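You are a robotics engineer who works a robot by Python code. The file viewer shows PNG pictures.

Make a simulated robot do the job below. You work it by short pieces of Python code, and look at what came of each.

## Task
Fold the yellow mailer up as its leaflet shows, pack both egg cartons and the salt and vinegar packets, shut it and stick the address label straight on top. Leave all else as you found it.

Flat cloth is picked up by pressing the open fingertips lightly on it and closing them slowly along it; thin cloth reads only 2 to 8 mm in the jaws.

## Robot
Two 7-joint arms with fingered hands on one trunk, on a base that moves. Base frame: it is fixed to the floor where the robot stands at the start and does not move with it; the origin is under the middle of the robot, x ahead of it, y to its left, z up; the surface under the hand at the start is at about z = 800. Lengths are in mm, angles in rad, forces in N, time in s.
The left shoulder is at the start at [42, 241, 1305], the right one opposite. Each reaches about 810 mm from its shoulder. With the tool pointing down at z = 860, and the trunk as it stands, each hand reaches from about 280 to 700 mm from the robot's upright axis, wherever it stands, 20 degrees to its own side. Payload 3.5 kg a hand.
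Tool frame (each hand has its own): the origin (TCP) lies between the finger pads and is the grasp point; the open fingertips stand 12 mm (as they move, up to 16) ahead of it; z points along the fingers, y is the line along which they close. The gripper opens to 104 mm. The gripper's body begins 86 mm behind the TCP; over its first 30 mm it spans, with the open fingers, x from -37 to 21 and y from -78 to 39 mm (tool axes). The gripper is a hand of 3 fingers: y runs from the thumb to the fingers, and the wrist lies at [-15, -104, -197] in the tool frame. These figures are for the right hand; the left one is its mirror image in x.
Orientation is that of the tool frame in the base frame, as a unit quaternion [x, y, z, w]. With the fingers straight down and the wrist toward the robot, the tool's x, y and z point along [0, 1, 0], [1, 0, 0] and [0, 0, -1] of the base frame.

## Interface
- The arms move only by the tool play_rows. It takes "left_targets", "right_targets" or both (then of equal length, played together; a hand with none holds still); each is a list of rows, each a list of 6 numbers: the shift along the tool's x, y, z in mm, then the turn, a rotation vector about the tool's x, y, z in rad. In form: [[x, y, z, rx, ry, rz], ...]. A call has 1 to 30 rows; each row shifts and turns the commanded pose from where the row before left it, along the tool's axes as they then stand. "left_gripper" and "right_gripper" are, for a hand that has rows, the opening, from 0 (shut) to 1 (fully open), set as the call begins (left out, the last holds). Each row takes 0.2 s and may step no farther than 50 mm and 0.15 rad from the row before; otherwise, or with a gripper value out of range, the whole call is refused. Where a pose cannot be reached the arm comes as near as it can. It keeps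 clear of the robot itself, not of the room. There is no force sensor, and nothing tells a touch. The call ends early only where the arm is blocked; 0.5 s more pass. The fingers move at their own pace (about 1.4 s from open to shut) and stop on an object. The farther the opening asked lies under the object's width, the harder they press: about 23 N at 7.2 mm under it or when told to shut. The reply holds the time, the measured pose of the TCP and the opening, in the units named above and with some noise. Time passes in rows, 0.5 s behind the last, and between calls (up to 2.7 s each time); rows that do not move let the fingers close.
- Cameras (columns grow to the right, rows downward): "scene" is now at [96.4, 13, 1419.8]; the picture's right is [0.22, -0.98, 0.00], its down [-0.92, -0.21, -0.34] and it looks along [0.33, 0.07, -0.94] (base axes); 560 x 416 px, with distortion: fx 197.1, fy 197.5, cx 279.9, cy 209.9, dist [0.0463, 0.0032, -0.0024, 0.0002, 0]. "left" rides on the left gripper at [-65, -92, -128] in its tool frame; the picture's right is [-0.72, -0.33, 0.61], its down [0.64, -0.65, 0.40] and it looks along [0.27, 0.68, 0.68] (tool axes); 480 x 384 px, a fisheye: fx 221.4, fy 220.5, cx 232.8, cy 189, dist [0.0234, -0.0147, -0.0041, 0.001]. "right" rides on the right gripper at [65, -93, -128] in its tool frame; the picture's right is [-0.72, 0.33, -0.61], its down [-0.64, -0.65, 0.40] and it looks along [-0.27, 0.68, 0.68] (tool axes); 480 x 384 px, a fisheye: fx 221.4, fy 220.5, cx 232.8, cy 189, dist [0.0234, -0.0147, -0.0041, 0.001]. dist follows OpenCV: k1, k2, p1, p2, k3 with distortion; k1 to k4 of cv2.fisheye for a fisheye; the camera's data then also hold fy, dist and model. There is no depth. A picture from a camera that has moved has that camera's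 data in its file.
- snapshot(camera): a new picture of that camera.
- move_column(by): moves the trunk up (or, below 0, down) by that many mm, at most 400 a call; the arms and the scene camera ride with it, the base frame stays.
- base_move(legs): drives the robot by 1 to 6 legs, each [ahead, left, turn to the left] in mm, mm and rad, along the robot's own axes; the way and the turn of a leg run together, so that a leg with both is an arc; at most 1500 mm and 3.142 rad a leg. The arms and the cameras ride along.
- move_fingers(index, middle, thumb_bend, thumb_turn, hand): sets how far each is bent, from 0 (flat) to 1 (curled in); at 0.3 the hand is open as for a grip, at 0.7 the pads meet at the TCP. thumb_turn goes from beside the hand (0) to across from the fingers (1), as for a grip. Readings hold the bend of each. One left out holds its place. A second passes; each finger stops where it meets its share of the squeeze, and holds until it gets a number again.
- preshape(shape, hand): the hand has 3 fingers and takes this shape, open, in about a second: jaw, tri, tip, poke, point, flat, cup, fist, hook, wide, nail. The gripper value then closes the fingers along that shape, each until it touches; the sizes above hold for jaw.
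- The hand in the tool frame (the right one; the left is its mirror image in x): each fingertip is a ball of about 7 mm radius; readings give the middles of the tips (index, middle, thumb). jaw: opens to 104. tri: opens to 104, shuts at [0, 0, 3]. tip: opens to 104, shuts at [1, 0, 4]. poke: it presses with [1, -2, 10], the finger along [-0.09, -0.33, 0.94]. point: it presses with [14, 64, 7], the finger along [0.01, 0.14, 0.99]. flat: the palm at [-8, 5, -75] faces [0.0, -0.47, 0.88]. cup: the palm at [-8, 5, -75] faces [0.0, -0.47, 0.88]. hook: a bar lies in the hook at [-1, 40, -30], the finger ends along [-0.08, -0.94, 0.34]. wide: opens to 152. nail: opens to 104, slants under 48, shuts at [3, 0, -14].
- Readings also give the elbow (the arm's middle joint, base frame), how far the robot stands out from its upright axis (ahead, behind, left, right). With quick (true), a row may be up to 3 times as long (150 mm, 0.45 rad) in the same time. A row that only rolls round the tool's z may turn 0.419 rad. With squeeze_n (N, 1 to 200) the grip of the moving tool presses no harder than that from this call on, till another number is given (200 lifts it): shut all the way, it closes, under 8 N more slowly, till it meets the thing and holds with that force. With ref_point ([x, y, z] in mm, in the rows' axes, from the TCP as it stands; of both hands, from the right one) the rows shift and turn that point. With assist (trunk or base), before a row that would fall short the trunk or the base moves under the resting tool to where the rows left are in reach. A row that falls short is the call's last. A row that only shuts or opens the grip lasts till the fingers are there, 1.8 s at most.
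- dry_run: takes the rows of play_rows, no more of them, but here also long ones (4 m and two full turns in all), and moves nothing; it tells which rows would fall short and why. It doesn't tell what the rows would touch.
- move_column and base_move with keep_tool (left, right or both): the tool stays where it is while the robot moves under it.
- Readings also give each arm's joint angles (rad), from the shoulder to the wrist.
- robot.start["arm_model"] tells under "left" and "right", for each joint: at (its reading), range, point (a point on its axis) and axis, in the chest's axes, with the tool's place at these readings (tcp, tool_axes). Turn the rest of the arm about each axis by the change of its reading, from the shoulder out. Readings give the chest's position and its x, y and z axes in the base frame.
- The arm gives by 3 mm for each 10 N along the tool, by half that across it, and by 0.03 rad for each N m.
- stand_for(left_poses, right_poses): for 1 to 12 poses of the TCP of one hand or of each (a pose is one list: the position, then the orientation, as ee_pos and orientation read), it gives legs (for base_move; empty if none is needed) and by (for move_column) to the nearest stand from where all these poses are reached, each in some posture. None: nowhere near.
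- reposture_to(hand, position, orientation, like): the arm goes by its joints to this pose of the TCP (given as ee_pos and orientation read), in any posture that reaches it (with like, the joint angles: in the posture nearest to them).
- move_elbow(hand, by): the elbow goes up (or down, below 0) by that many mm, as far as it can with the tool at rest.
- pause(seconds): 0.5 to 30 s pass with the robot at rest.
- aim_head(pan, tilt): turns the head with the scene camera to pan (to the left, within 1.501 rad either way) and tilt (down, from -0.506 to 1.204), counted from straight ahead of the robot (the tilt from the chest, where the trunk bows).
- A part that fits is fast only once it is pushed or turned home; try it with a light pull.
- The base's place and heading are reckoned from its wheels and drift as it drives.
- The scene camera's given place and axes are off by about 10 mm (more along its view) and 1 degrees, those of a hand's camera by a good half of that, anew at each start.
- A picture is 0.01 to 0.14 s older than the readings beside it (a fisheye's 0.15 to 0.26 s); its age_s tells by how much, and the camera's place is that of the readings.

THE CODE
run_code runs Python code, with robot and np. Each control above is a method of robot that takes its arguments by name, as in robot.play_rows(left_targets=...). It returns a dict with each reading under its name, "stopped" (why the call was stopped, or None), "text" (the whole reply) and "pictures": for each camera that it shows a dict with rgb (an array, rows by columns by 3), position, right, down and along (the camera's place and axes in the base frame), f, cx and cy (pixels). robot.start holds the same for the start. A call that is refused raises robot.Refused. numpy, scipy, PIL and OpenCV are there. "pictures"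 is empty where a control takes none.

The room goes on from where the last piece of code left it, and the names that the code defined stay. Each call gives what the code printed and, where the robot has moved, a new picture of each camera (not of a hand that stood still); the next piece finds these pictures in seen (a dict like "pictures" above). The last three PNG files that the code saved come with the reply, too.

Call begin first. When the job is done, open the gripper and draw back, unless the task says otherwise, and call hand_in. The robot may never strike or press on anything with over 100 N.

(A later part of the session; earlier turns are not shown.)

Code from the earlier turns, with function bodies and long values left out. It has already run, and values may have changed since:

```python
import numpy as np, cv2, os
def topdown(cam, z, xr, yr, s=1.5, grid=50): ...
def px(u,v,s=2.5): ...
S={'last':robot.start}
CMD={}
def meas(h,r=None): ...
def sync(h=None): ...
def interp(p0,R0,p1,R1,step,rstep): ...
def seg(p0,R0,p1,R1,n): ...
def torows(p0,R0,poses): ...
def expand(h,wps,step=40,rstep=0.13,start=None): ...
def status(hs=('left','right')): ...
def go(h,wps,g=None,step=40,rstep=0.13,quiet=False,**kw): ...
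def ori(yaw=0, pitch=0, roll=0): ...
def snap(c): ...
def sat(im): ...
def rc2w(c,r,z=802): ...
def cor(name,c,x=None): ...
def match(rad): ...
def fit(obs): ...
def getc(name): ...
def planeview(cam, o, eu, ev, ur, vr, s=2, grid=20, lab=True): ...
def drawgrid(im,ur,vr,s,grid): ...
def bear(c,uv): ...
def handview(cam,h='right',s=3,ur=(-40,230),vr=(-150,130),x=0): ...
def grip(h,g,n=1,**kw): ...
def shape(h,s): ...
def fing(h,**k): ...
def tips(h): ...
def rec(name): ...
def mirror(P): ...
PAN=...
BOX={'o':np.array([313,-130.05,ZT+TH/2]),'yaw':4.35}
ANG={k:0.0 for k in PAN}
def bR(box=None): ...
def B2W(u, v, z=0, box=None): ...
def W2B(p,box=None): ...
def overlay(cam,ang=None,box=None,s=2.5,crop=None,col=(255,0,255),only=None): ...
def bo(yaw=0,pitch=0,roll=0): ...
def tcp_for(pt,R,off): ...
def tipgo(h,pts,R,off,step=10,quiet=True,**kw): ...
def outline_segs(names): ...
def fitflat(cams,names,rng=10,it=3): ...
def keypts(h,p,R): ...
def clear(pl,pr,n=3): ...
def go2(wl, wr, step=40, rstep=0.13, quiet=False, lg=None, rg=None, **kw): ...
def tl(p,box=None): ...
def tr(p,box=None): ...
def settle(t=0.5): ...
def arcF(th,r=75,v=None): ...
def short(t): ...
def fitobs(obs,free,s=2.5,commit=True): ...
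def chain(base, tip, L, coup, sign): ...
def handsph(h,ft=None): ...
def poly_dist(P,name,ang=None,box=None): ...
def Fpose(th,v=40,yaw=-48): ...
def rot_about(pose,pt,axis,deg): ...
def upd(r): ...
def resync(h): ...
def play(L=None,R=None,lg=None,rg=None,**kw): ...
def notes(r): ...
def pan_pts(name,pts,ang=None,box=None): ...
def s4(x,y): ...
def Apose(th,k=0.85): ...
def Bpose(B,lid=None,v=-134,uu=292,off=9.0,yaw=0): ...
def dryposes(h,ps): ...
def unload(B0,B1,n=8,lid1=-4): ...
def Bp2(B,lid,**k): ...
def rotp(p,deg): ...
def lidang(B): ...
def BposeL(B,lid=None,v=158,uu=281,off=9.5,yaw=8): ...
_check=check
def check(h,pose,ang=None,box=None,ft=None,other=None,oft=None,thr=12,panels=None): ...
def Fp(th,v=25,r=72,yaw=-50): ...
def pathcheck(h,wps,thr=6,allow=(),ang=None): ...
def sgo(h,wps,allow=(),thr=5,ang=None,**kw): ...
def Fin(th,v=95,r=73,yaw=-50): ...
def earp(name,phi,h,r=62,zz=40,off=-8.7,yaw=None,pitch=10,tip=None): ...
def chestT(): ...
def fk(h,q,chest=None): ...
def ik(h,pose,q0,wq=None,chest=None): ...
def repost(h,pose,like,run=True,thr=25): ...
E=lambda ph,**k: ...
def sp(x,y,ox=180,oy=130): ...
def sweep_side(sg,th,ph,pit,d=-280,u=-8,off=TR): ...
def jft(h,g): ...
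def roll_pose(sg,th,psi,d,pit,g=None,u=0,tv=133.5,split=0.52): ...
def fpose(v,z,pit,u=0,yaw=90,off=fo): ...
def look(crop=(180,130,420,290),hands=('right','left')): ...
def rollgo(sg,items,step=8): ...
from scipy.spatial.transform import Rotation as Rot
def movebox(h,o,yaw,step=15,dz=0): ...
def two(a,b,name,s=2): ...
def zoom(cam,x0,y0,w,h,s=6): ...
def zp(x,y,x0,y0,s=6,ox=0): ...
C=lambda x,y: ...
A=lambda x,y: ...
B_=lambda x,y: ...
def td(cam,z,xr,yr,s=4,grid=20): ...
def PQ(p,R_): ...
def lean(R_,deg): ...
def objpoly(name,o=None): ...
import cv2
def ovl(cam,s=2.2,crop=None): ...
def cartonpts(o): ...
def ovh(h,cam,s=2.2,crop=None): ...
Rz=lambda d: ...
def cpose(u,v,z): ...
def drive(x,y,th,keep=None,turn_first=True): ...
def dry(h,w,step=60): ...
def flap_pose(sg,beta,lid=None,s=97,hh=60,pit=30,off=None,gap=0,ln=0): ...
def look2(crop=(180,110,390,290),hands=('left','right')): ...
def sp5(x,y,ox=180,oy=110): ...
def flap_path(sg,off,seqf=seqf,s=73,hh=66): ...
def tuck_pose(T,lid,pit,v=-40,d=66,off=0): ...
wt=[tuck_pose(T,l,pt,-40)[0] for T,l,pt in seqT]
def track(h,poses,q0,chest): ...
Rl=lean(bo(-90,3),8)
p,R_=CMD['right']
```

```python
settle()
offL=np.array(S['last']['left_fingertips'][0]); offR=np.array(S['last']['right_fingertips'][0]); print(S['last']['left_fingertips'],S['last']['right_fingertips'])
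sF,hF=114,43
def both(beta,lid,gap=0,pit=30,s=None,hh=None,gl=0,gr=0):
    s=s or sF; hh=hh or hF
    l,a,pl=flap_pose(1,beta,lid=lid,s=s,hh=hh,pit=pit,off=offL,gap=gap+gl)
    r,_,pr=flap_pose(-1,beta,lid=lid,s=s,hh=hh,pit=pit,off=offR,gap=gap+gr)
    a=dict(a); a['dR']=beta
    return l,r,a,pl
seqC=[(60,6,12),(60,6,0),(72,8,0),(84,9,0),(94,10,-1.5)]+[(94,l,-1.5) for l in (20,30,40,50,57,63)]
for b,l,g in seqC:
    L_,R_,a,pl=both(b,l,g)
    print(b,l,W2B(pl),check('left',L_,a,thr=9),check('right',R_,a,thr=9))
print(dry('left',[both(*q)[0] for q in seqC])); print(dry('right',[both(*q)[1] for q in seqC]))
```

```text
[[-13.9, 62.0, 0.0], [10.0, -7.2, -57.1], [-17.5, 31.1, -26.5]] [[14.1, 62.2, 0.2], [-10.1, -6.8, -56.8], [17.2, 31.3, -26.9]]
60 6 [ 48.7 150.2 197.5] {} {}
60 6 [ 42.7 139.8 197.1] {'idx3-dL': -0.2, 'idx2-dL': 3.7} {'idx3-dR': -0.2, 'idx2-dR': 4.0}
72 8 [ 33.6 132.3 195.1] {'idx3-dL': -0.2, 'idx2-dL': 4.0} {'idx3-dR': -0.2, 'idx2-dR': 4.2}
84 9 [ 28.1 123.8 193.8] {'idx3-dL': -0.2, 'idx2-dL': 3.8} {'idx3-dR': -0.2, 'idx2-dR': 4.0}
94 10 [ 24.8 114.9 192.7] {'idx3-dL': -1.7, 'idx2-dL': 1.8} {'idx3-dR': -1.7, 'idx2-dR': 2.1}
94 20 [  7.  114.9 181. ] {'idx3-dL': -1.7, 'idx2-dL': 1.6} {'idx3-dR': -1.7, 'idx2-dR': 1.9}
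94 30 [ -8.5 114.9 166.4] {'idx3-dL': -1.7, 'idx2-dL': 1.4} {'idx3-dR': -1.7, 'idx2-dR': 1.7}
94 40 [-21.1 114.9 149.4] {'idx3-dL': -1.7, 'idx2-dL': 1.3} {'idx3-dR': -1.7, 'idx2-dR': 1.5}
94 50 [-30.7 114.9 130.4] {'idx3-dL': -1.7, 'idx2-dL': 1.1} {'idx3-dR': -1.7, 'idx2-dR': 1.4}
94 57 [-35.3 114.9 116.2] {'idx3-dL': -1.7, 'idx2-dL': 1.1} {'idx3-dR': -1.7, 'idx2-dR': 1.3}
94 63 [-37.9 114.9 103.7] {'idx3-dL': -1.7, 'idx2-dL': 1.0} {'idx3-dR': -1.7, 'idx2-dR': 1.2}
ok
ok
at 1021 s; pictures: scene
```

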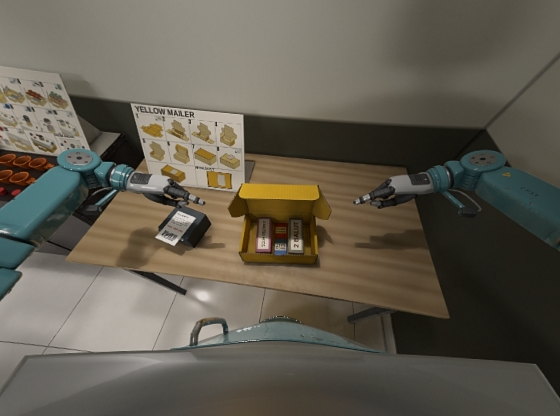

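```python
def tipB(h,i=0):
    p,R_=meas(h); return W2B(p+R_.apply(S['last'][h+'_fingertips'][i]))
def run2(seq,step=10,cl=(0,0,0),cr=(0,0,0),**kw):
    wl=[];wr=[]
    for q in seq:
        l,r,a,pl=both(*q,**kw); wl.append((l[0]+np.array(cl),l[1],step)); wr.append((r[0]+np.array(cr),r[1],step))
    go2(wl,wr); print('tips',tipB('left'),tipB('right'),'want',W2B(pl))
    ANG.update(lid=a['lid'],dL=a['dL'],dR=a['dR'])
run2([(60,6,12)],step=30)
run2([(60,6,0),(72,8,0),(84,9,0),(91,10,0)],step=8)
look2()
```

```text
left pos [385.2 150.9 965.9] err [ 1.6 -1.2 -0.6] rot err 0.004 w 0.0 j [0.794, 0.536, -0.623, 0.81, 1.972, -1.494, -1.749]
right pos [ 376.9 -255.7  965.7] err [-1.9  0.2 -0.8] rot err 0.003 w 0.0 j [0.859, 0.651, -0.963, 0.916, -0.871, 1.314, 1.37]
tips [ 50.4 149.  197. ] [  46.7 -150.1  196.8] want [ 48.7 150.2 197.5]
left pos [361.1 122.4 961.1] err [ 1.6  1.5 -0.6] rot err 0.003 w 95.7 j [0.681, 0.579, -0.646, 1.044, 1.995, -1.368, -1.658]
right pos [ 354.6 -225.1  962.6] err [-0.9 -1.   0.8] rot err 0.003 w 96.2 j [0.78, 0.695, -0.974, 1.122, -0.883, 1.18, 1.438]
tips [ 26.2 120.1 190.6] [  25.8 -120.8  193. ] want [ 25.  118.6 192.7]
at 1025 s; pictures: scene, right, left, s.png, l.png, r.png
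```

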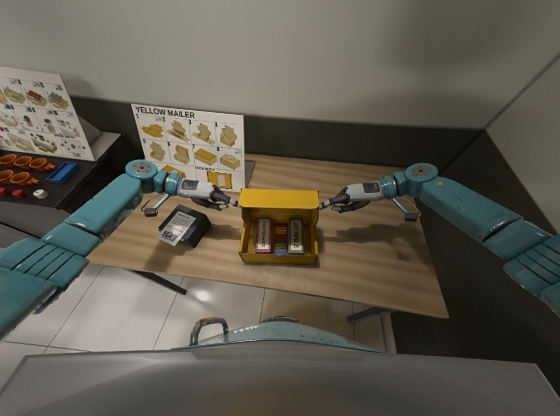

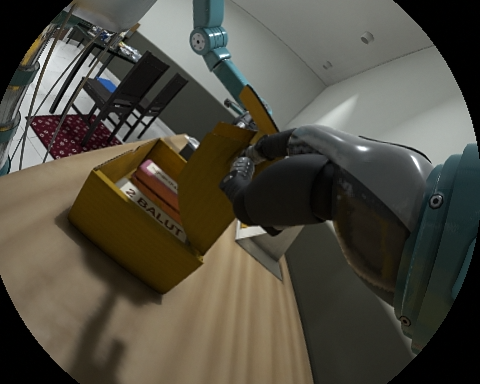

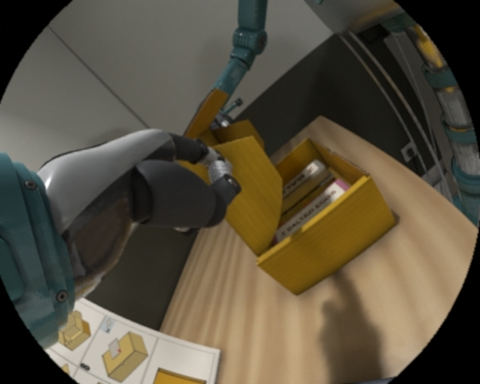

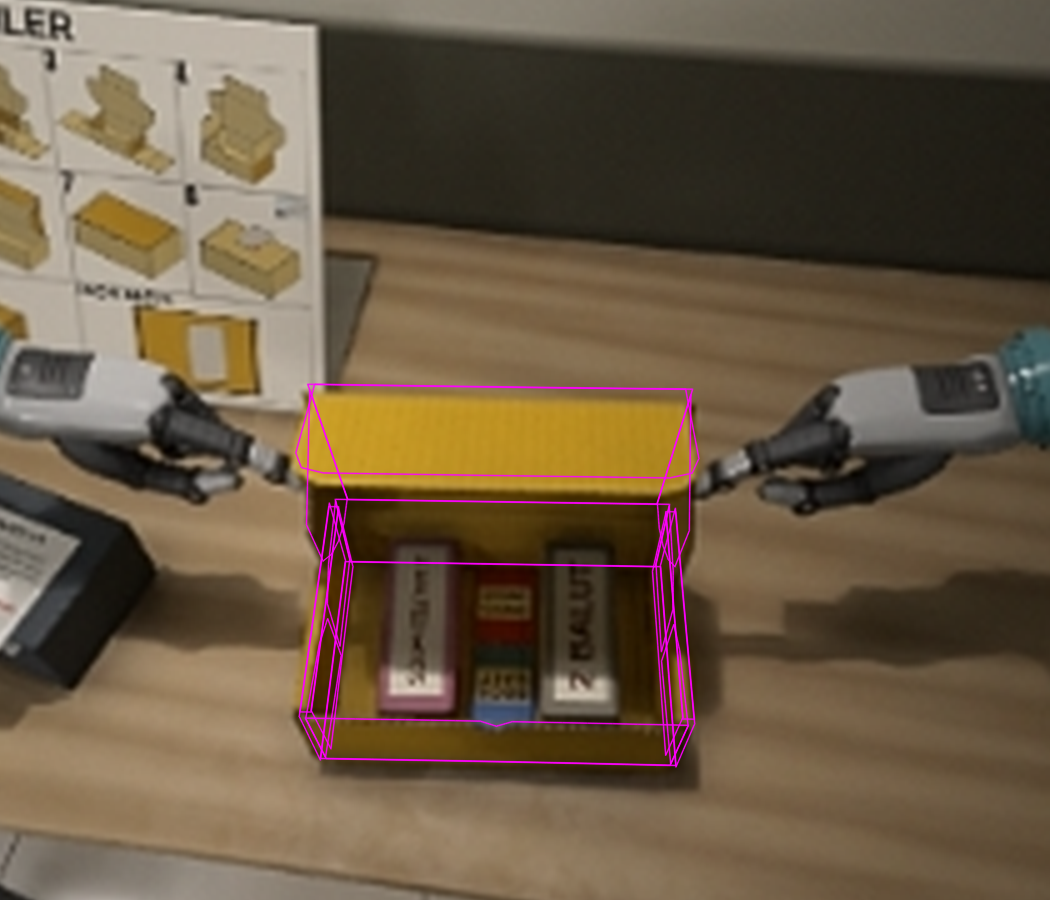

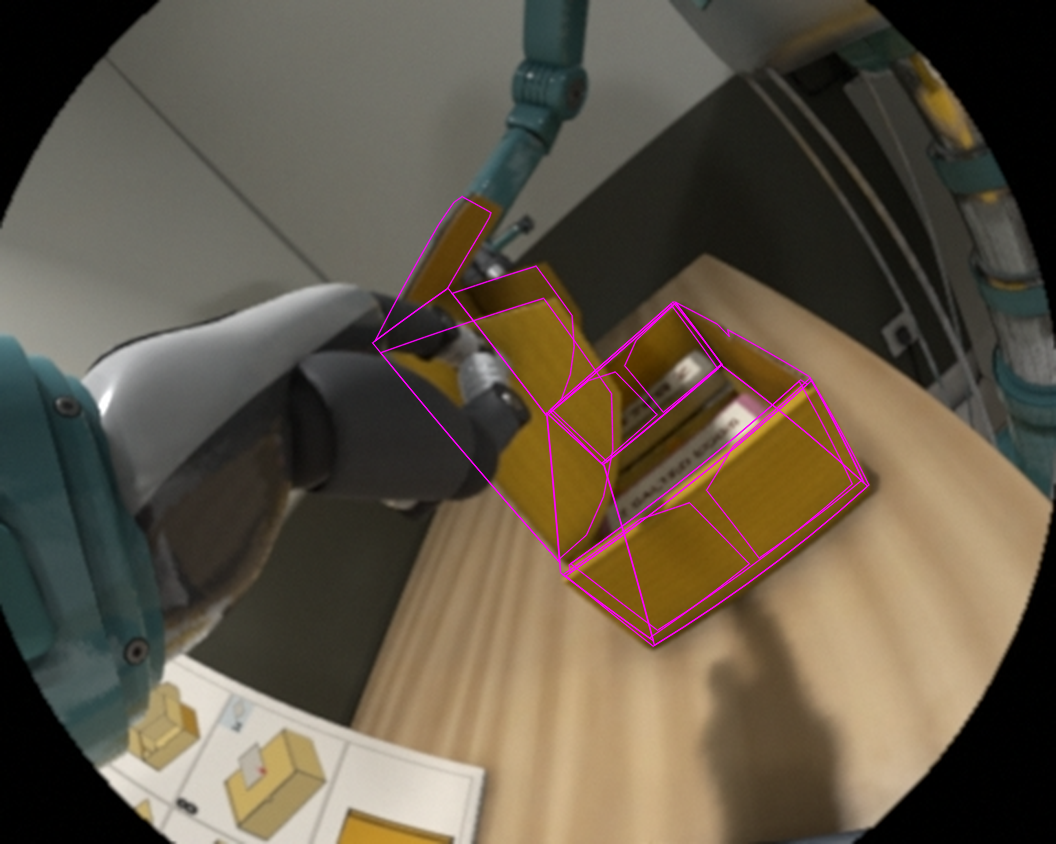

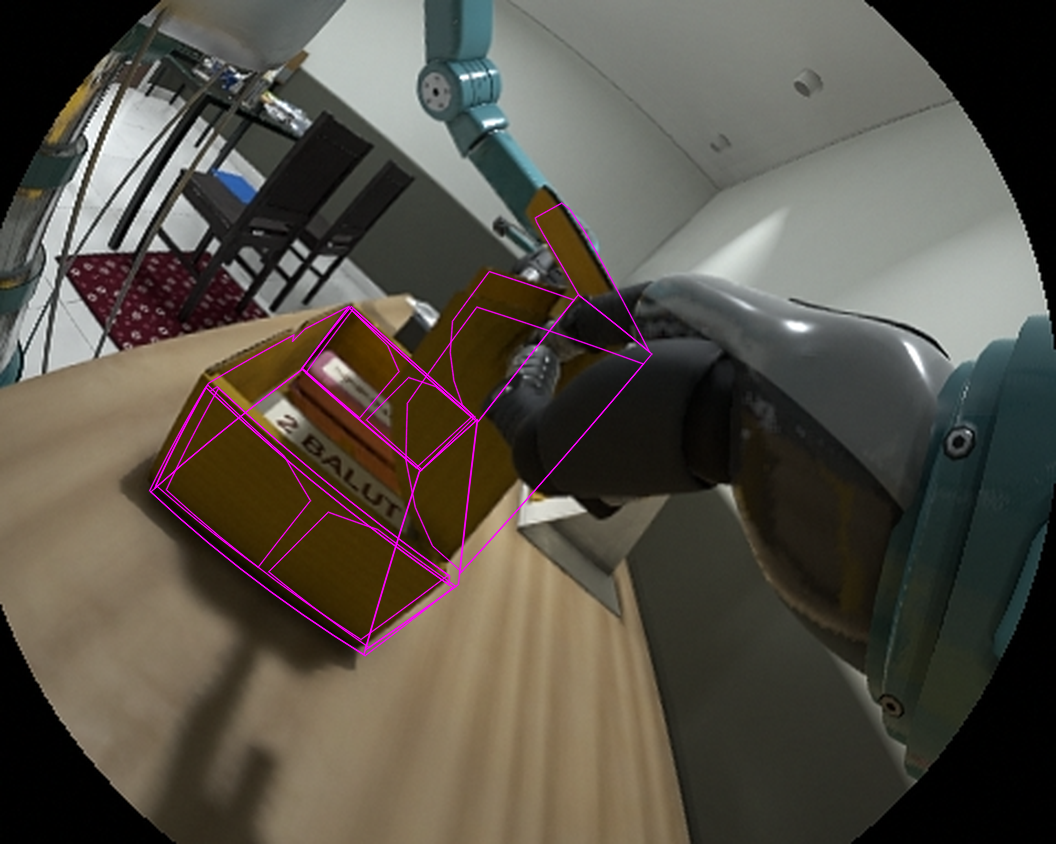

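```python
run2([(94,11,-0.5),(94,20,-0.5),(94,28,-0.5)],step=8)
ANG['lid']=30
look2()
```

```text
left pos [328.6 118.4 936.8] err [-0.2 -0.1 -1.7] rot err 0.003 w 0.0 j [0.56, 0.616, -0.627, 1.157, 1.993, -1.312, -1.676]
right pos [ 322.6 -220.7  938.5] err [-2.3  0.2 -0.1] rot err 0.007 w 96.2 j [0.682, 0.737, -0.972, 1.222, -0.878, 1.11, 1.405]
tips [ -5.8 113.6 170.4] [  -7.5 -116.7  170.1] want [ -5.6 115.9 169.5]
at 1027 s; pictures: scene, right, left, s.png, l.png, r.png
```

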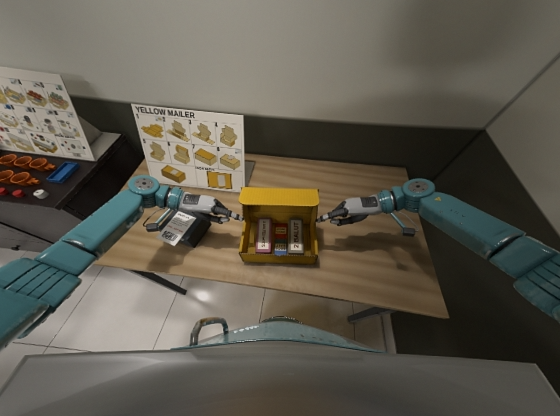

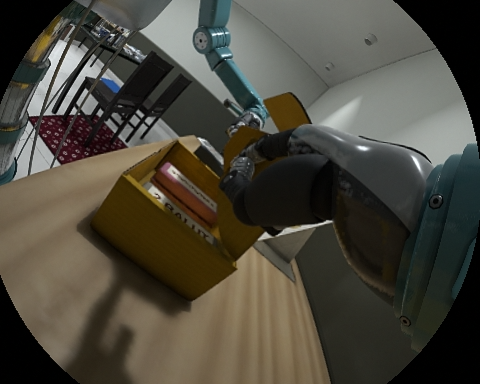

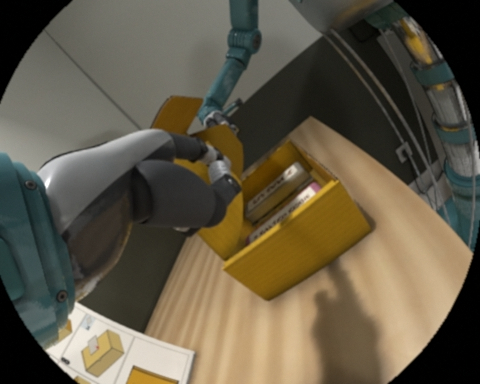

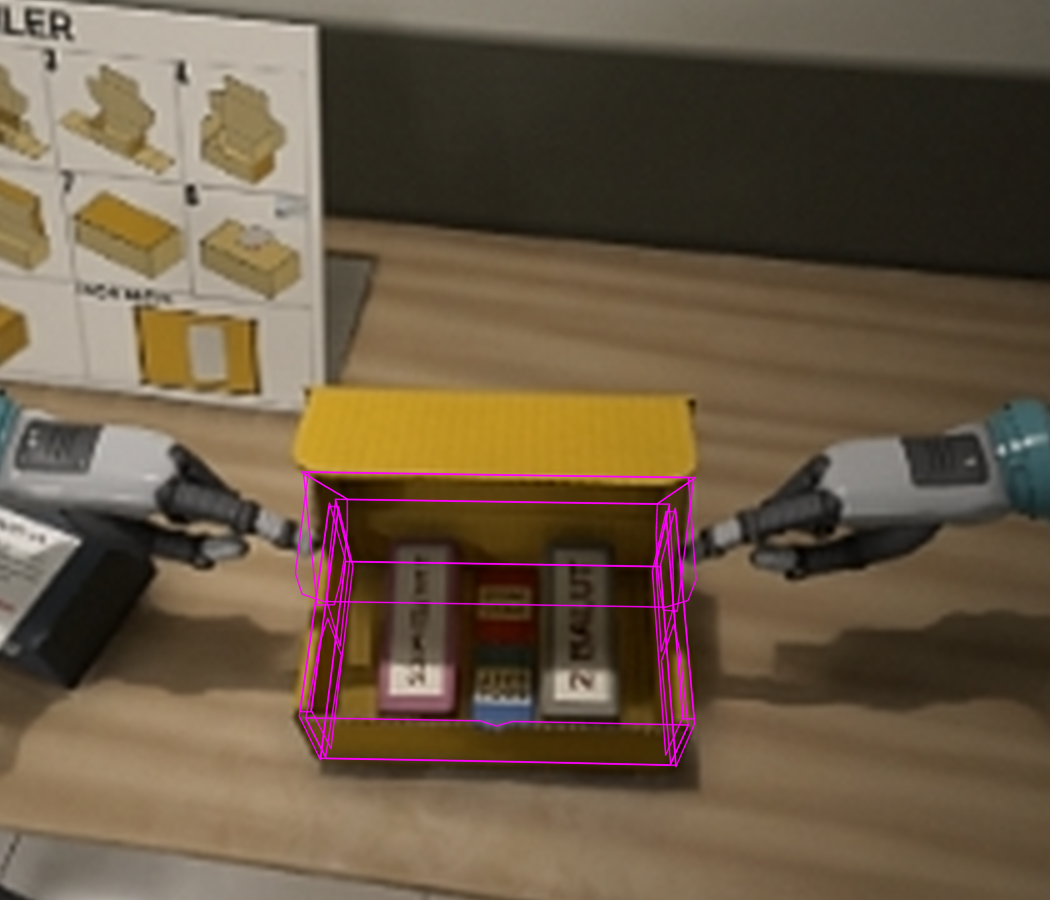

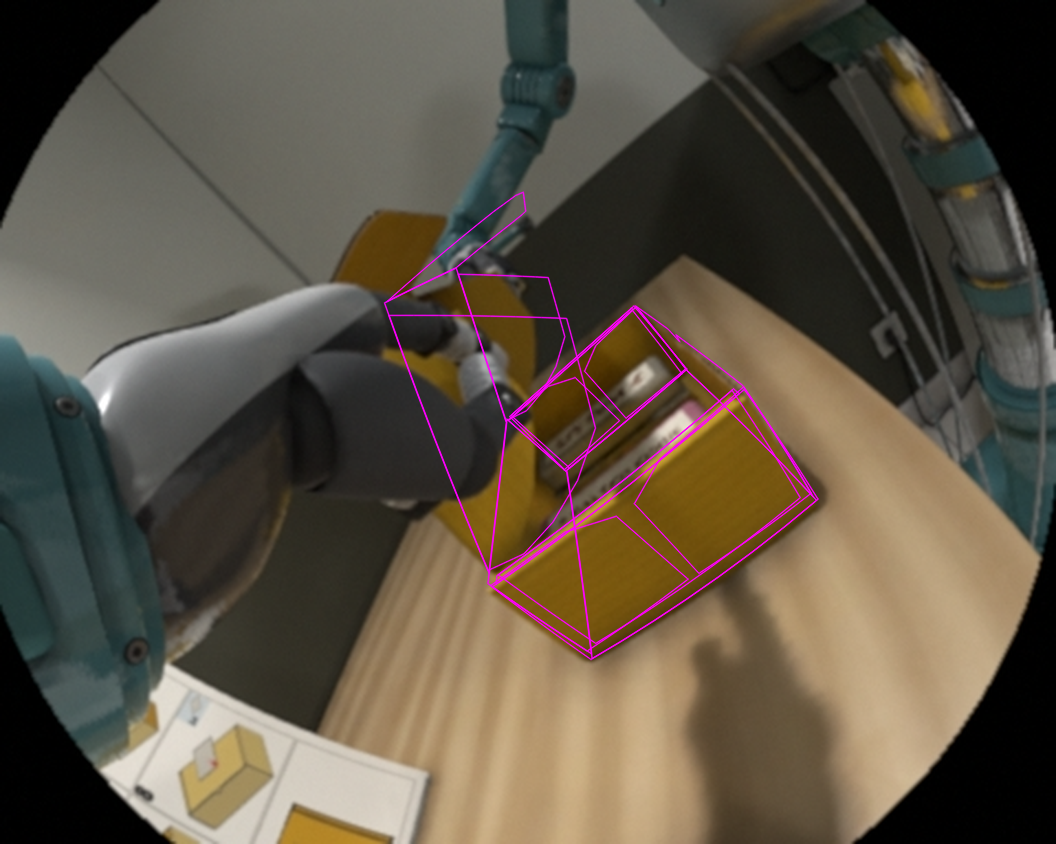

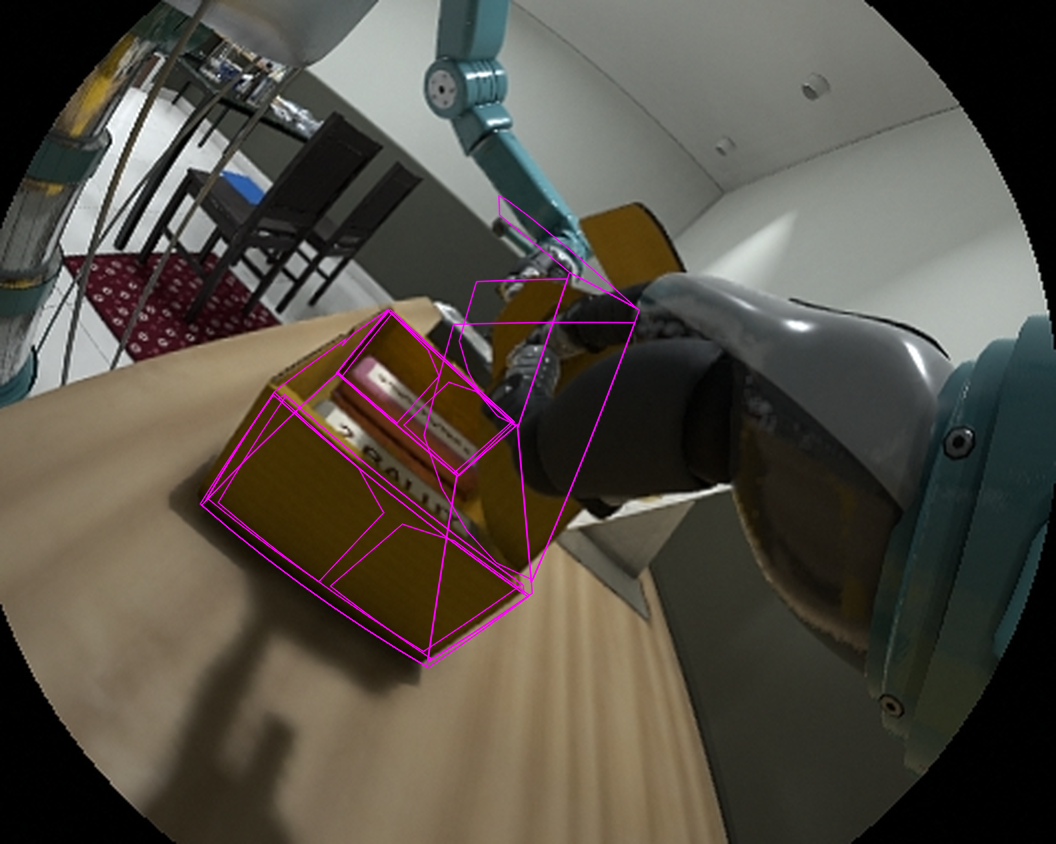

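```python
ANG['lid']=12
from PIL import Image
def zz(cam,box,s,name,ov=False):
    c=getc(cam)
    im=c['rgb'][box[1]:box[3],box[0]:box[2]].astype(np.float32)
    im=cv2.resize(im,None,fx=s,fy=s,interpolation=cv2.INTER_CUBIC)
    im=np.clip(255*(np.clip(im,0,255)/255)**0.65,0,255).astype(np.uint8)
    Image.fromarray(im).save(name)
zz('left',(180,180,320,310),7,'l.png'); zz('right',(150,180,290,310),7,'r.png'); zz('scene',(225,175,335,275),9,'s.png')
```

```text
at 1027 s; pictures: l.png, r.png, s.png
```

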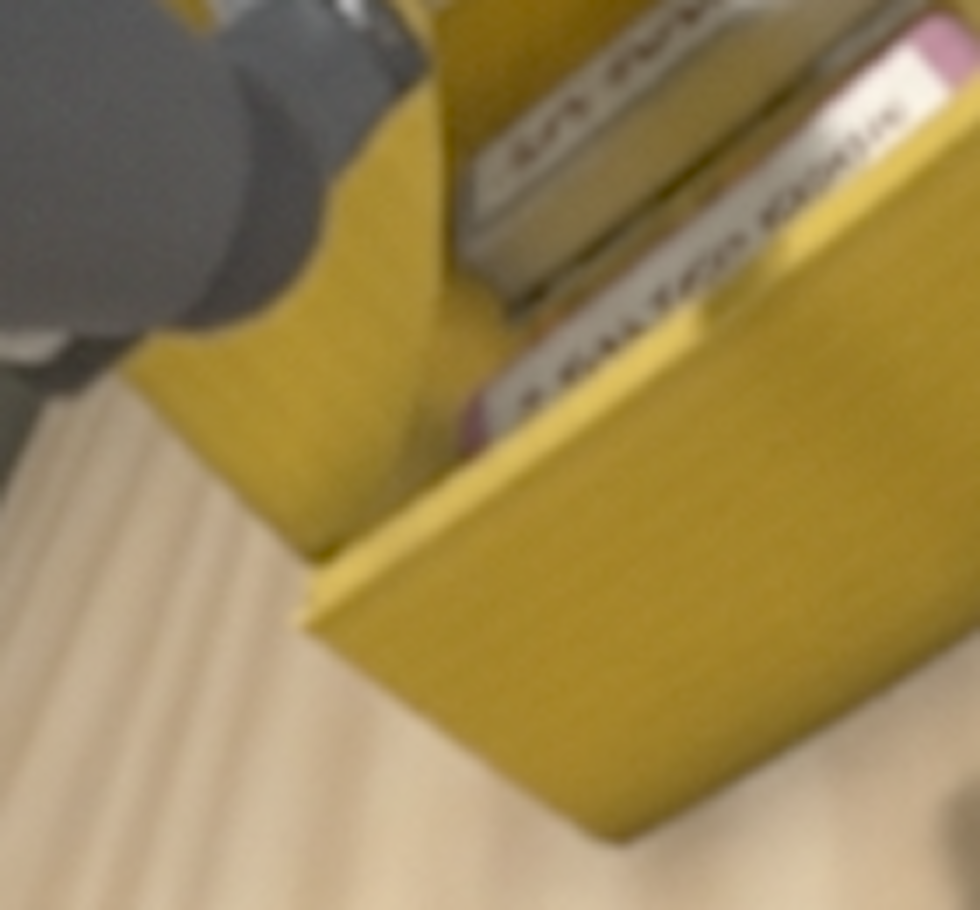

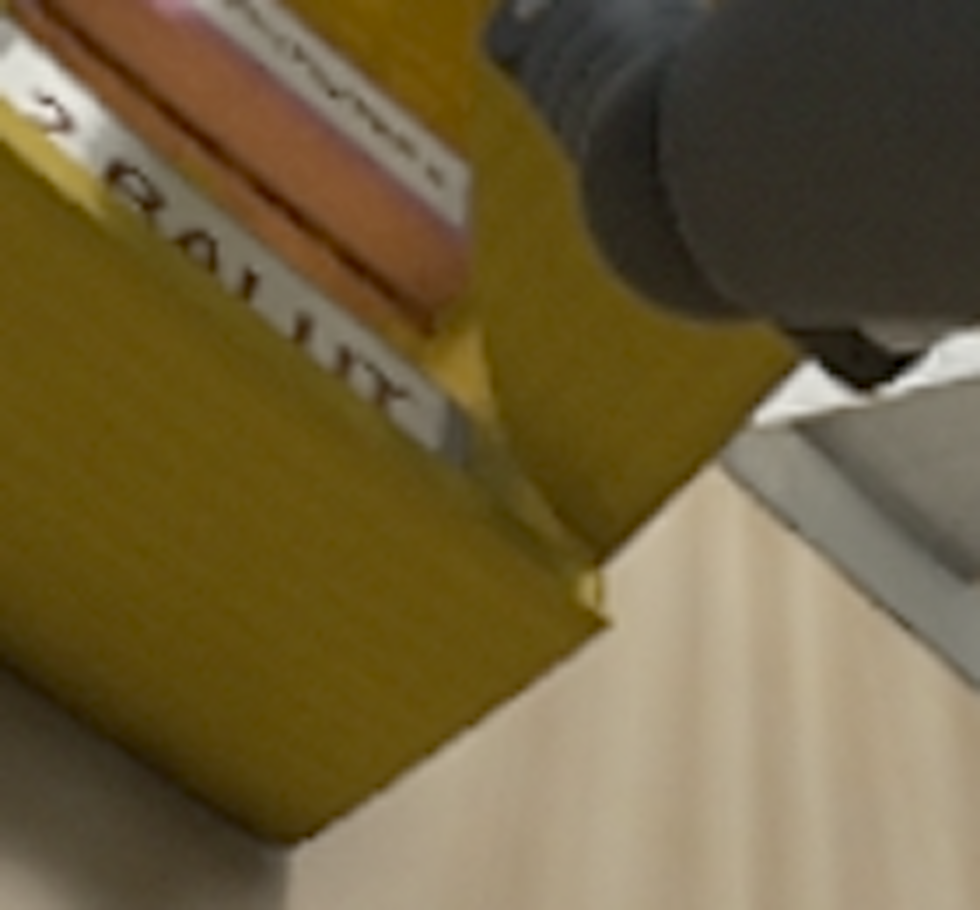

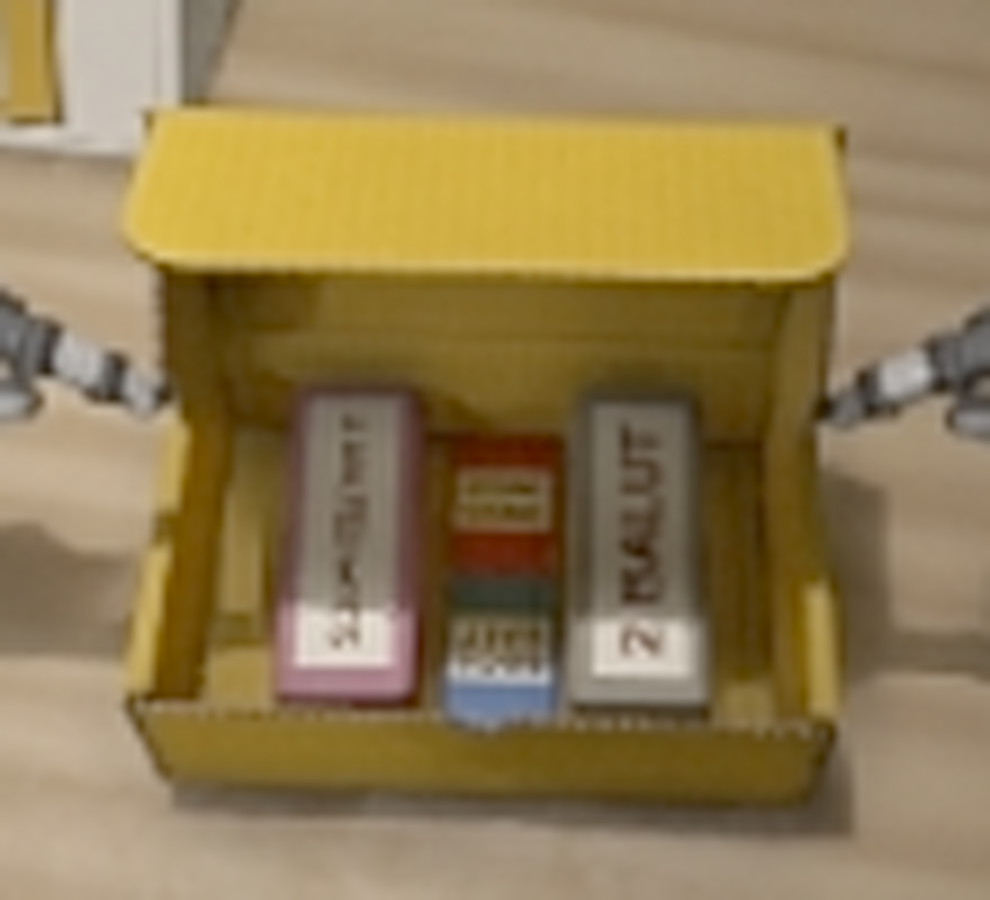

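```python
run2([(92,18,0),(90,9,0),(82,7,0),(70,6,0),(60,6,0),(58,6,18)],step=12)
ANG.update(lid=6,dL=61,dR=61)
look2(hands=())
print(PAN['dL'],PAN['T'],PAN['lid'])
```

```text
left pos [388.2 157.  965. ] err [-0.  -1.  -1.7] rot err 0.003 w 96.0 j [0.829, 0.517, -0.63, 0.724, 1.969, -1.522, -1.791]
right pos [ 381.3 -261.2  966.5] err [-2.   0.7 -0.3] rot err 0.005 w 0.0 j [0.88, 0.632, -0.969, 0.848, -0.866, 1.349, 1.342]
tips [ 53.2 154.5 196.7] [  52.9 -155.2  198.7] want [ 53.3 156.2 197.7]
('lid', ((0, 111), (1, 0)), [(165, 111), (170, 133), (185, 153), (205, 171), (230, 186), (285, 186), (310, 111)]) ('lid', ((316, 0), (0, -1)), [(316, -107), (378, -107), (390, -102), (394, -90), (394, 90), (390, 102), (378, 107), (316, 107)]) ('B', ((163, 0), (0, -1)), [(163, -111), (316, -111), (316, 111), (163, 111)])
at 1029 s; pictures: scene, right, left, s.png
```

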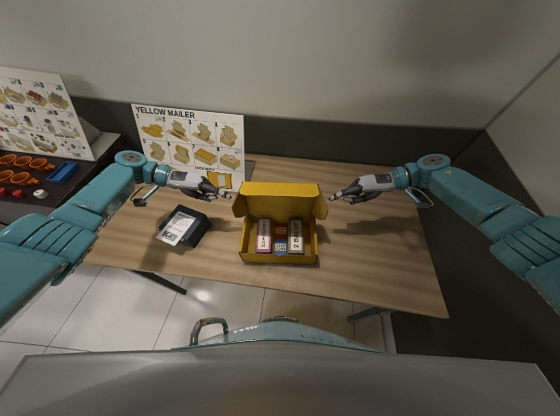

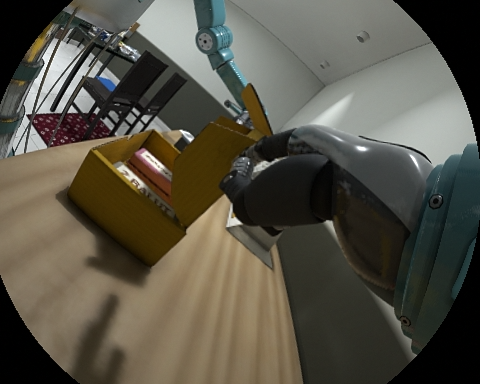

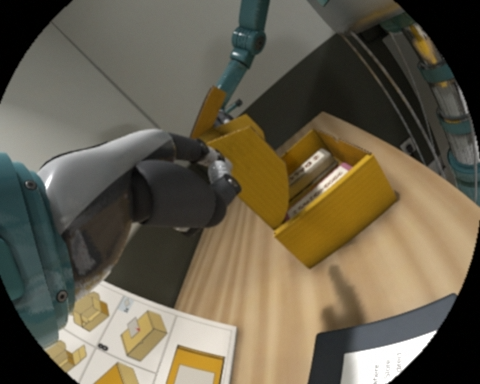

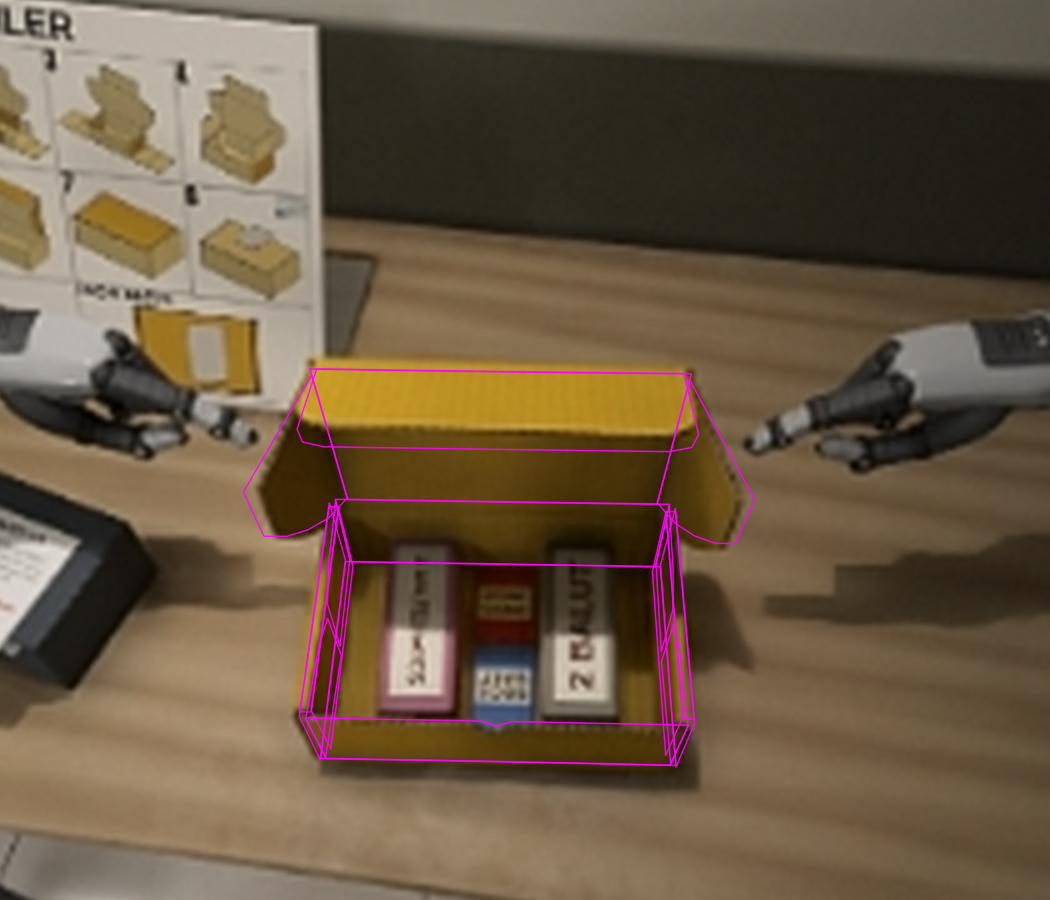

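```python
ANG.update(lid=3.5,dL=69,dR=67)
BOX['o']=BOX['o']+[0,1.3,0]
def lidframe(a):
    O=pan_pts('lid',[(163,0,0),(164,0,0),(163,1,0),(163,0,1)],a); return O[0],np.array([O[1]-O[0],O[2]-O[0],O[3]-O[0]])
def corner(h,R_,g,th,sA,beta=92,ft=None,fgap=0,tgap=0):
    sg=1 if h=='left' else -1
    a=dict(ANG); a.update(lid=th,dL=beta,dR=beta)
    ft=jft(h,g) if ft is None else np.array(ft,float)
    O,E=lidframe(a)
    rel=(R_.apply(ft[:2]-ft[2]))@E.T   # fingers relative to thumb in the lid frame (s,v,n)
    i=rel[:,2].argmax(); n_th=-8.6-fgap-rel[i,2]
    b=np.radians(beta); hA=(n_th+(8.6+tgap)*np.cos(b))/np.sin(b)
    pt=pan_pts('dL' if sg>0 else 'dR',[(163+sA,sg*(111+hA),-8.6-tgap)],a)[0]
    f=(pt-O)@E.T+rel
    return (pt-R_.apply(ft[2]),R_),a,hA,f,i
hv=bR(BOX).apply([0,1,0])
def Rth(R0,th,f): return Rot.from_rotvec(-hv*np.radians(f*(th-35)))*R0
rng=np.random.default_rng(0); res=[]
import time; t0=time.time()
for it in range(6000):
    yaw,pit,rol=rng.uniform(-100,0),rng.uniform(-10,70),rng.uniform(-60,60); g=rng.uniform(0.4,0.8); sA=rng.uniform(95,122); f=rng.choice([0.5,0.75,1.0])
    R0=bo(yaw,pit,rol); ok=True; info=[]
    for th in (8,35,60):
        P,a,hA,fp,i=corner('left',Rth(R0,th,f),g,th,sA)
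        if not(35<hA<56 and 70<fp[i,1]<97 and 100<fp[i,0]<142 and sA<147-hA/3-10 and W2B(P[0]+P[1].apply(jft('left',g)[2]))[2]>100): ok=False;break
        info.append((P,a,hA,fp[i]))
    if not ok: continue
    worst=99
    for P,a,hA,fp in info:
        c=_check('left',P,a,None,jft('left',g),None,None,15,['dL','lid','T','SL','bL'])
        for k,v in c.items():
            if k in('th3-dL','idx3-lid','mid3-lid'): v+=12
            if k in('th2-dL','idx2-lid','mid2-lid'): v+=5
            worst=min(worst,v)
    res.append((worst,yaw,pit,rol,g,sA,f,info))
print(len(res),time.time()-t0)
res.sort(key=lambda r:-r[0])
ql=S['last']['left_joint angles']
for r in res[:40]:
    o=track('left',[x[0] for x in r[7]],ql,None)
    print(np.round(r[:7],2),'h',np.round([x[2] for x in r[7]]),'f',np.round(r[7][1][3]),'ik',np.round([x[0] for x in o],1),np.round([x[1] for x in o],2))
```

```text
155 6.611706018447876
[ 12.  -48.   27.  -25.6   0.5 113.8   1. ] h [45. 45. 45.] f [114.  79.  -9.] ik [0. 0. 0.] [0.9 0.8 0.5]
[ 12.  -51.4  28.1 -29.    0.5 114.2   1. ] h [42. 42. 42.] f [115.  80.  -9.] ik [0. 0. 0.] [0.9 0.9 0.5]
[ 12.  -55.2  22.5 -23.2   0.5 112.6   0.8] h [37. 37. 37.] f [113.  70.  -9.] ik [0. 0. 0.] [0.8 0.9 0.8]
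[ 12.  -77.8  50.5 -46.    0.5 116.8   1. ] h [47. 47. 47.] f [128.  83.  -9.] ik [0. 0. 0.] [0.6 0.5 0.4]
[ 12.  -46.9  23.3 -17.8   0.4 121.5   1. ] h [35. 35. 35.] f [121.  80.  -9.] ik [0. 0. 0.] [0.9 0.7 0.7]
[ 12.  -54.9  25.4 -21.1   0.5 108.1   0.5] h [38. 40. 39.] f [111.  70.  -9.] ik [0. 0. 0.] [1.  0.8 0.8]
[ 12.  -77.1  40.2 -45.7   0.5 119.7   0.8] h [38. 39. 40.] f [128.  75.  -9.] ik [0. 0. 0.] [0.5 0.7 0.6]
[ 12.  -94.6  52.6 -33.1   0.5  95.9   1. ] h [36. 36. 36.] f [126.  73.  -9.] ik [26.3  0.   0. ] [0.2 0.4 0.5]
[ 12.  -53.5  42.  -19.4   0.5 107.7   1. ] h [43. 43. 43.] f [124.  85.  -9.] ik [0. 0. 0.] [1.  0.7 0.1]
[ 12.  -45.4  22.8  -5.2   0.5 121.2   1. ] h [36. 36. 36.] f [121.  75.  -9.] ik [0. 0. 0.] [0.8 0.5 0.6]
[ 12.  -90.6  51.2 -44.4   0.5 103.3   1. ] h [42. 42. 42.] f [122.  73.  -9.] ik [19.6  0.   0. ] [0.2 0.5 0.6]
[ 12.  -97.1  64.2 -55.3   0.4 104.1   1. ] h [42. 42. 42.] f [114.  86.  -9.] ik [17.3  5.   4.1] [0.2 0.2 0.2]
[ 12.  -84.9  56.8 -26.4   0.5  97.7   1. ] h [37. 37. 37.] f [129.  83.  -9.] ik [0. 0. 0.] [0.5 0.5 0.4]
[ 12.  -73.5  41.2 -29.1   0.5 106.    1. ] h [36. 36. 36.] f [124.  76.  -9.] ik [0. 0. 0.] [0.7 0.7 0.5]
[ 12.  -94.9  54.7 -55.7   0.5 107.5   1. ] h [43. 43. 43.] f [117.  75.  -9.] ik [26.7  3.8  0. ] [0.2 0.2 0.4]
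[ 12.  -54.6  34.8 -36.6   0.4 117.6   1. ] h [42. 42. 42.] f [121.  87.  -9.] ik [0. 0. 0.] [1.  0.8 0.3]
[ 12.  -49.7  33.6 -24.7   0.5 115.1   0.8] h [42. 43. 44.] f [121.  84.  -9.] ik [0. 0. 0.] [1.  0.8 0.4]
[ 12.  -59.   38.6 -32.3   0.5 120.4   1. ] h [48. 48. 48.] f [130.  81.  -9.] ik [0. 0. 0.] [0.9 0.7 0.3]
[ 12.  -84.4  60.2 -54.2   0.5 119.9   1. ] h [47. 47. 47.] f [127.  90.  -9.] ik [0. 0. 0.] [0.5 0.4 0.3]
[ 12.  -63.3  30.  -41.4   0.5 105.5   0.8] h [39. 39. 39.] f [107.  76.  -9.] ik [0. 0. 0.] [0.7 0.8 0.7]
[ 12.  -60.7  40.8 -19.3   0.5 112.5   1. ] h [45. 45. 45.] f [132.  75.  -9.] ik [0. 0. 0.] [1.  0.7 0.2]
[ 12.  -62.2  34.4 -42.    0.4 115.9   1. ] h [37. 37. 37.] f [119.  84.  -9.] ik [0. 0. 0.] [0.8 0.7 0.5]
[ 12.  -46.5  41.4  -8.5   0.4 107.8   1. ] h [38. 38. 38.] f [124.  86.  -9.] ik [0. 0. 0.] [0.8 0.7 0.9]
[ 12.  -54.4  29.2 -37.2   0.4 111.    0.5] h [38. 39. 38.] f [111.  83.  -9.] ik [0. 0. 0.] [1.  0.9 0.7]
[ 12.  -44.5  22.8 -22.1   0.4 115.5   0.8] h [38. 38. 37.] f [113.  82.  -9.] ik [0. 0. 0.] [1.  0.7 0.7]
[ 12.  -87.5  59.6 -52.7   0.4 119.6   1. ] h [41. 41. 41.] f [129.  89.  -9.] ik [0. 0. 0.] [0.5 0.4 0.4]
[ 12.  -56.8  33.7 -18.9   0.5 107.8   0.8] h [40. 41. 42.] f [119.  74.  -9.] ik [0. 0. 0.] [1.  0.8 0.5]
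[ 12.  -53.   22.2 -34.7   0.5 106.7   1. ] h [38. 38. 38.] f [103.  76.  -9.] ik [0. 0. 0.] [0.7 1.  0.8]
[ 12.  -37.   30.3   6.7   0.5 116.    1. ] h [40. 40. 40.] f [121.  77.  -9.] ik [0. 0. 0.] [0.7 0.4 0.7]
[ 12.  -56.   35.5 -21.4   0.5 113.1   0.8] h [42. 44. 45.] f [125.  77.  -9.] ik [0. 0. 0.] [1.  0.8 0.4]
[ 12.  -62.2  26.1 -33.3   0.5 108.6   1. ] h [35. 35. 35.] f [111.  72.  -9.] ik [0. 0. 0.] [0.6 1.  0.8]
[ 12.  -48.   23.4 -27.5   0.5 111.9   0.8] h [41. 41. 41.] f [109.  78.  -9.] ik [0. 0. 0.] [0.9 0.8 0.8]
[ 12.  -67.5  31.4 -36.4   0.5 116.3   1. ] h [37. 37. 37.] f [123.  72.  -9.] ik [0. 0. 0.] [0.6 0.8 0.7]
[ 12.  -60.1  30.7 -33.8   0.5 113.2   0.5] h [43. 45. 45.] f [117.  72.  -9.] ik [0. 0. 0.] [0.9 0.9 0.7]
[ 11.8 -71.6  46.  -34.    0.5 117.5   1. ] h [44. 44. 44.] f [135.  80.  -9.] ik [0. 0. 0.] [0.7 0.6 0.4]
[ 11.6 -36.7  18.9 -21.6   0.5 112.    1. ] h [48. 48. 48.] f [102.  81.  -9.] ik [0. 0. 0.] [0.9 0.7 0.7]
[ 11.5 -44.3  34.9 -12.6   0.4 109.6   0.8] h [36. 37. 38.] f [118.  86.  -9.] ik [0. 0. 0.] [0.8 0.7 0.8]
[ 11.2 -60.   32.5 -33.8   0.5 107.2   1. ] h [46. 46. 46.] f [113.  74.  -9.] ik [0. 0. 0.] [0.8 0.8 0.5]
[ 10.8 -79.3  49.4 -26.3   0.5 107.6   1. ] h [40. 40. 40.] f [136.  76.  -9.] ik [0. 0. 0.] [0.7 0.5 0.4]
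[ 10.7 -65.1  35.9 -19.7   0.5  95.5   0.8] h [35. 37. 39.] f [112.  71.  -9.] ik [0. 0. 0.] [0.9 0.8 0.6]
at 1029 s; pictures: none, as the robot has not moved
```

```python
gC=0.5; sA=114; fC=0.85
def R0c(h): return bo(-52,28,-29) if h=='left' else bo(52,28,29)
def cp_(h,th,beta=92,fgap=0,tgap=0,ft=None,back=0):
    P,a,hA,f,i=corner(h,Rth(R0c(h),th,fC),gC,th,sA,beta,ft,fgap,tgap)
    return (P[0]+P[1].apply([0,0,-back]),P[1]),a,hA,f
seqD=[(4,67,6,12,None,55),(4,67,6,10),(4,67,3,0),(6,80,0,0),(9,92,0,0),(20,92),(30,92),(40,92),(50,92),(58,92),(63,92)]
for q in seqD:
    L_,a,hA,f=cp_('left',*q); R_,_,_,_=cp_('right',*q)
    print(q,'h %.0f'%hA,np.round(f).tolist(),check('left',L_,a,ft=jft('left',gC),other=R_,oft=jft('right',gC),thr=9))
wl=[(B2W(30,230,215),bo(-70,25,-10))]+[cp_('left',*q)[0] for q in seqD]; wr=[(B2W(30,-230,215),bo(70,25,10))]+[cp_('right',*q)[0] for q in seqD]
print(dry('left',wl)); print(dry('right',wr))
print([np.round(W2B(w[0])).tolist() for w in wl[:4]])
```

```text
(4, 67, 6, 12, None, 55) h 50 [[120.0, 109.0, -15.0], [107.0, 118.0, -21.0]] {}
(4, 67, 6, 10) h 50 [[120.0, 106.0, -15.0], [107.0, 116.0, -21.0]] {'idx3-lid': 6.0, 'idx3-dL': 6.7}
(4, 67, 3, 0) h 49 [[120.0, 97.0, -12.0], [107.0, 106.0, -18.0]] {'th3-dL': -0.0, 'idx3-lid': 3.0}
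(6, 80, 0, 0) h 47 [[119.0, 86.0, -9.0], [106.0, 96.0, -15.0]] {'idx3-lid': -0.0, 'th3-dL': 0.0, 'mid3-lid': 6.4}
(9, 92, 0, 0) h 44 [[119.0, 77.0, -9.0], [106.0, 86.0, -15.0]] {'idx3-lid': 0.0, 'th3-dL': 0.0, 'mid3-lid': 6.3}
(20, 92) h 44 [[117.0, 77.0, -9.0], [104.0, 86.0, -15.0]] {'idx3-lid': -0.0, 'th3-dL': 0.0, 'mid3-lid': 6.0}
(30, 92) h 44 [[116.0, 77.0, -9.0], [103.0, 86.0, -14.0]] {'idx3-lid': -0.0, 'th3-dL': 0.0, 'mid3-lid': 5.6}
(40, 92) h 44 [[115.0, 77.0, -9.0], [101.0, 86.0, -14.0]] {'idx3-lid': 0.0, 'th3-dL': 0.0, 'mid3-lid': 5.3}
(50, 92) h 44 [[113.0, 77.0, -9.0], [100.0, 86.0, -14.0]] {'idx3-lid': 0.0, 'th3-dL': 0.0, 'mid3-lid': 4.9}
(58, 92) h 44 [[112.0, 77.0, -9.0], [98.0, 86.0, -13.0]] {'idx3-lid': 0.0, 'th3-dL': 0.0, 'mid3-lid': 4.6}
(63, 92) h 44 [[111.0, 77.0, -9.0], [98.0, 86.0, -13.0]] {'idx3-lid': 0.0, 'th3-dL': 0.0, 'mid3-lid': 4.5}
ok
ok
[[30.0, 230.0, 215.0], [92.0, 168.0, 239.0], [71.0, 131.0, 202.0], [68.0, 121.0, 202.0]]
at 1029 s; pictures: scene
```

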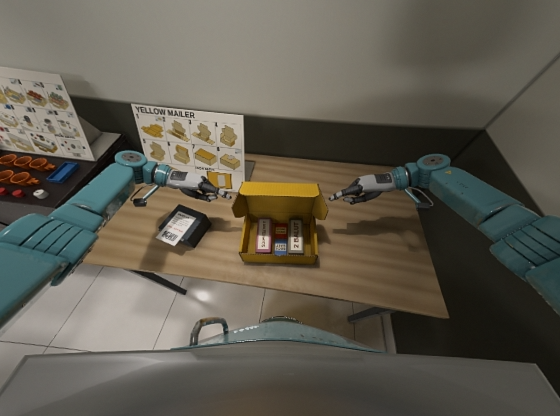

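```python
go2([(CMD['left'][0]+[0,45,25],None),wl[0]],[(CMD['right'][0]+[0,-45,25],None),wr[0]],quiet=True)
shape('left','jaw'); shape('right','jaw')
play(L=[CMD['left']]*4,R=[CMD['right']]*4,lg=gC,rg=gC,squeeze_n=200)
ftL=np.array(S['last']['left_fingertips']); ftR=np.array(S['last']['right_fingertips']); print(ftL,ftR,jft('right',gC))
def runC(seq,step=10,dl=(0,0,0),dr=(0,0,0)):
    wl=[];wr=[]
    for q in seq:
        kw=dict(zip(('th','beta','fgap','tgap','back'),q))
        l,a,hA,f=cp_('left',ft=ftL,**kw); r=cp_('right',ft=ftR,**kw)[0]
        wl.append((l[0]+dl,l[1],step)); wr.append((r[0]+dr,r[1],step))
    go2(wl,wr)
    for h,P,ft in (('left',l,ftL),('right',r,ftR)):
        print(h,'thumb',tipB(h,2),'want',W2B(P[0]+P[1].apply(ft[2])),'idx',tipB(h,0),'want',W2B(P[0]+P[1].apply(ft[0])))
    return a
runC([(4,67,8,12,55)],step=30); runC([(4,67,8,10)],step=15)
look2()
```

```text
[[ -6.   33.1   4.2]
 [ 11.2  33.6   3.8]
 [  0.  -33.5   3.2]] [[  5.9  32.2   3.6]
 [-11.6  32.7   3.5]
 [ -0.1 -34.    1.5]] [[  6.  33.   4.]
 [-11.  33.   4.]
 [  0. -34.   3.]]
left pos [ 414.4  114.5 1037.7] err [-0.1 -1.6 -1.2] rot err 0.007 w 51.8 j [0.88, 0.618, -0.763, 1.068, 1.92, -1.194, -0.335]
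right pos [ 408.6 -214.9 1037.6] err [-2.3  1.1 -0.3] rot err 0.007 w 52.1 j [1.049, 0.728, -1.199, 1.141, -0.887, 0.963, 2.749]
left thumb [ 64.9 182.1 234.1] want [ 64.9 183.5 235.2] idx [117.2 141.  240.7] want [117.4 142.7 242.1]
right thumb [  63.5 -182.3  234.9] want [  65.7 -183.2  235.2] idx [ 114.9 -140.6  241.1] want [ 117.4 -141.8  241.4]
left pos [ 392.9   78.1 1001.5] err [ 0.1 -1.2 -0.6] rot err 0.004 w 51.8 j [0.789, 0.599, -0.806, 1.161, 1.895, -1.066, -0.323]
right pos [ 388.7 -177.3 1002.4] err [-1.4  1.5  1.4] rot err 0.007 w 52.1 j [0.976, 0.698, -1.229, 1.215, -0.92, 0.834, 2.752]
left thumb [ 43.8 145.4 197.9] want [ 43.6 146.5 198.3] idx [ 96.2 104.4 204.6] want [ 96.1 105.6 205.2]
right thumb [  43.1 -144.9  199.8] want [  44.4 -146.2  198.4] idx [  94.6 -103.2  205.8] want [  96.1 -104.8  204.5]
at 1038 s; pictures: scene, right, left, s.png, l.png, r.png
```

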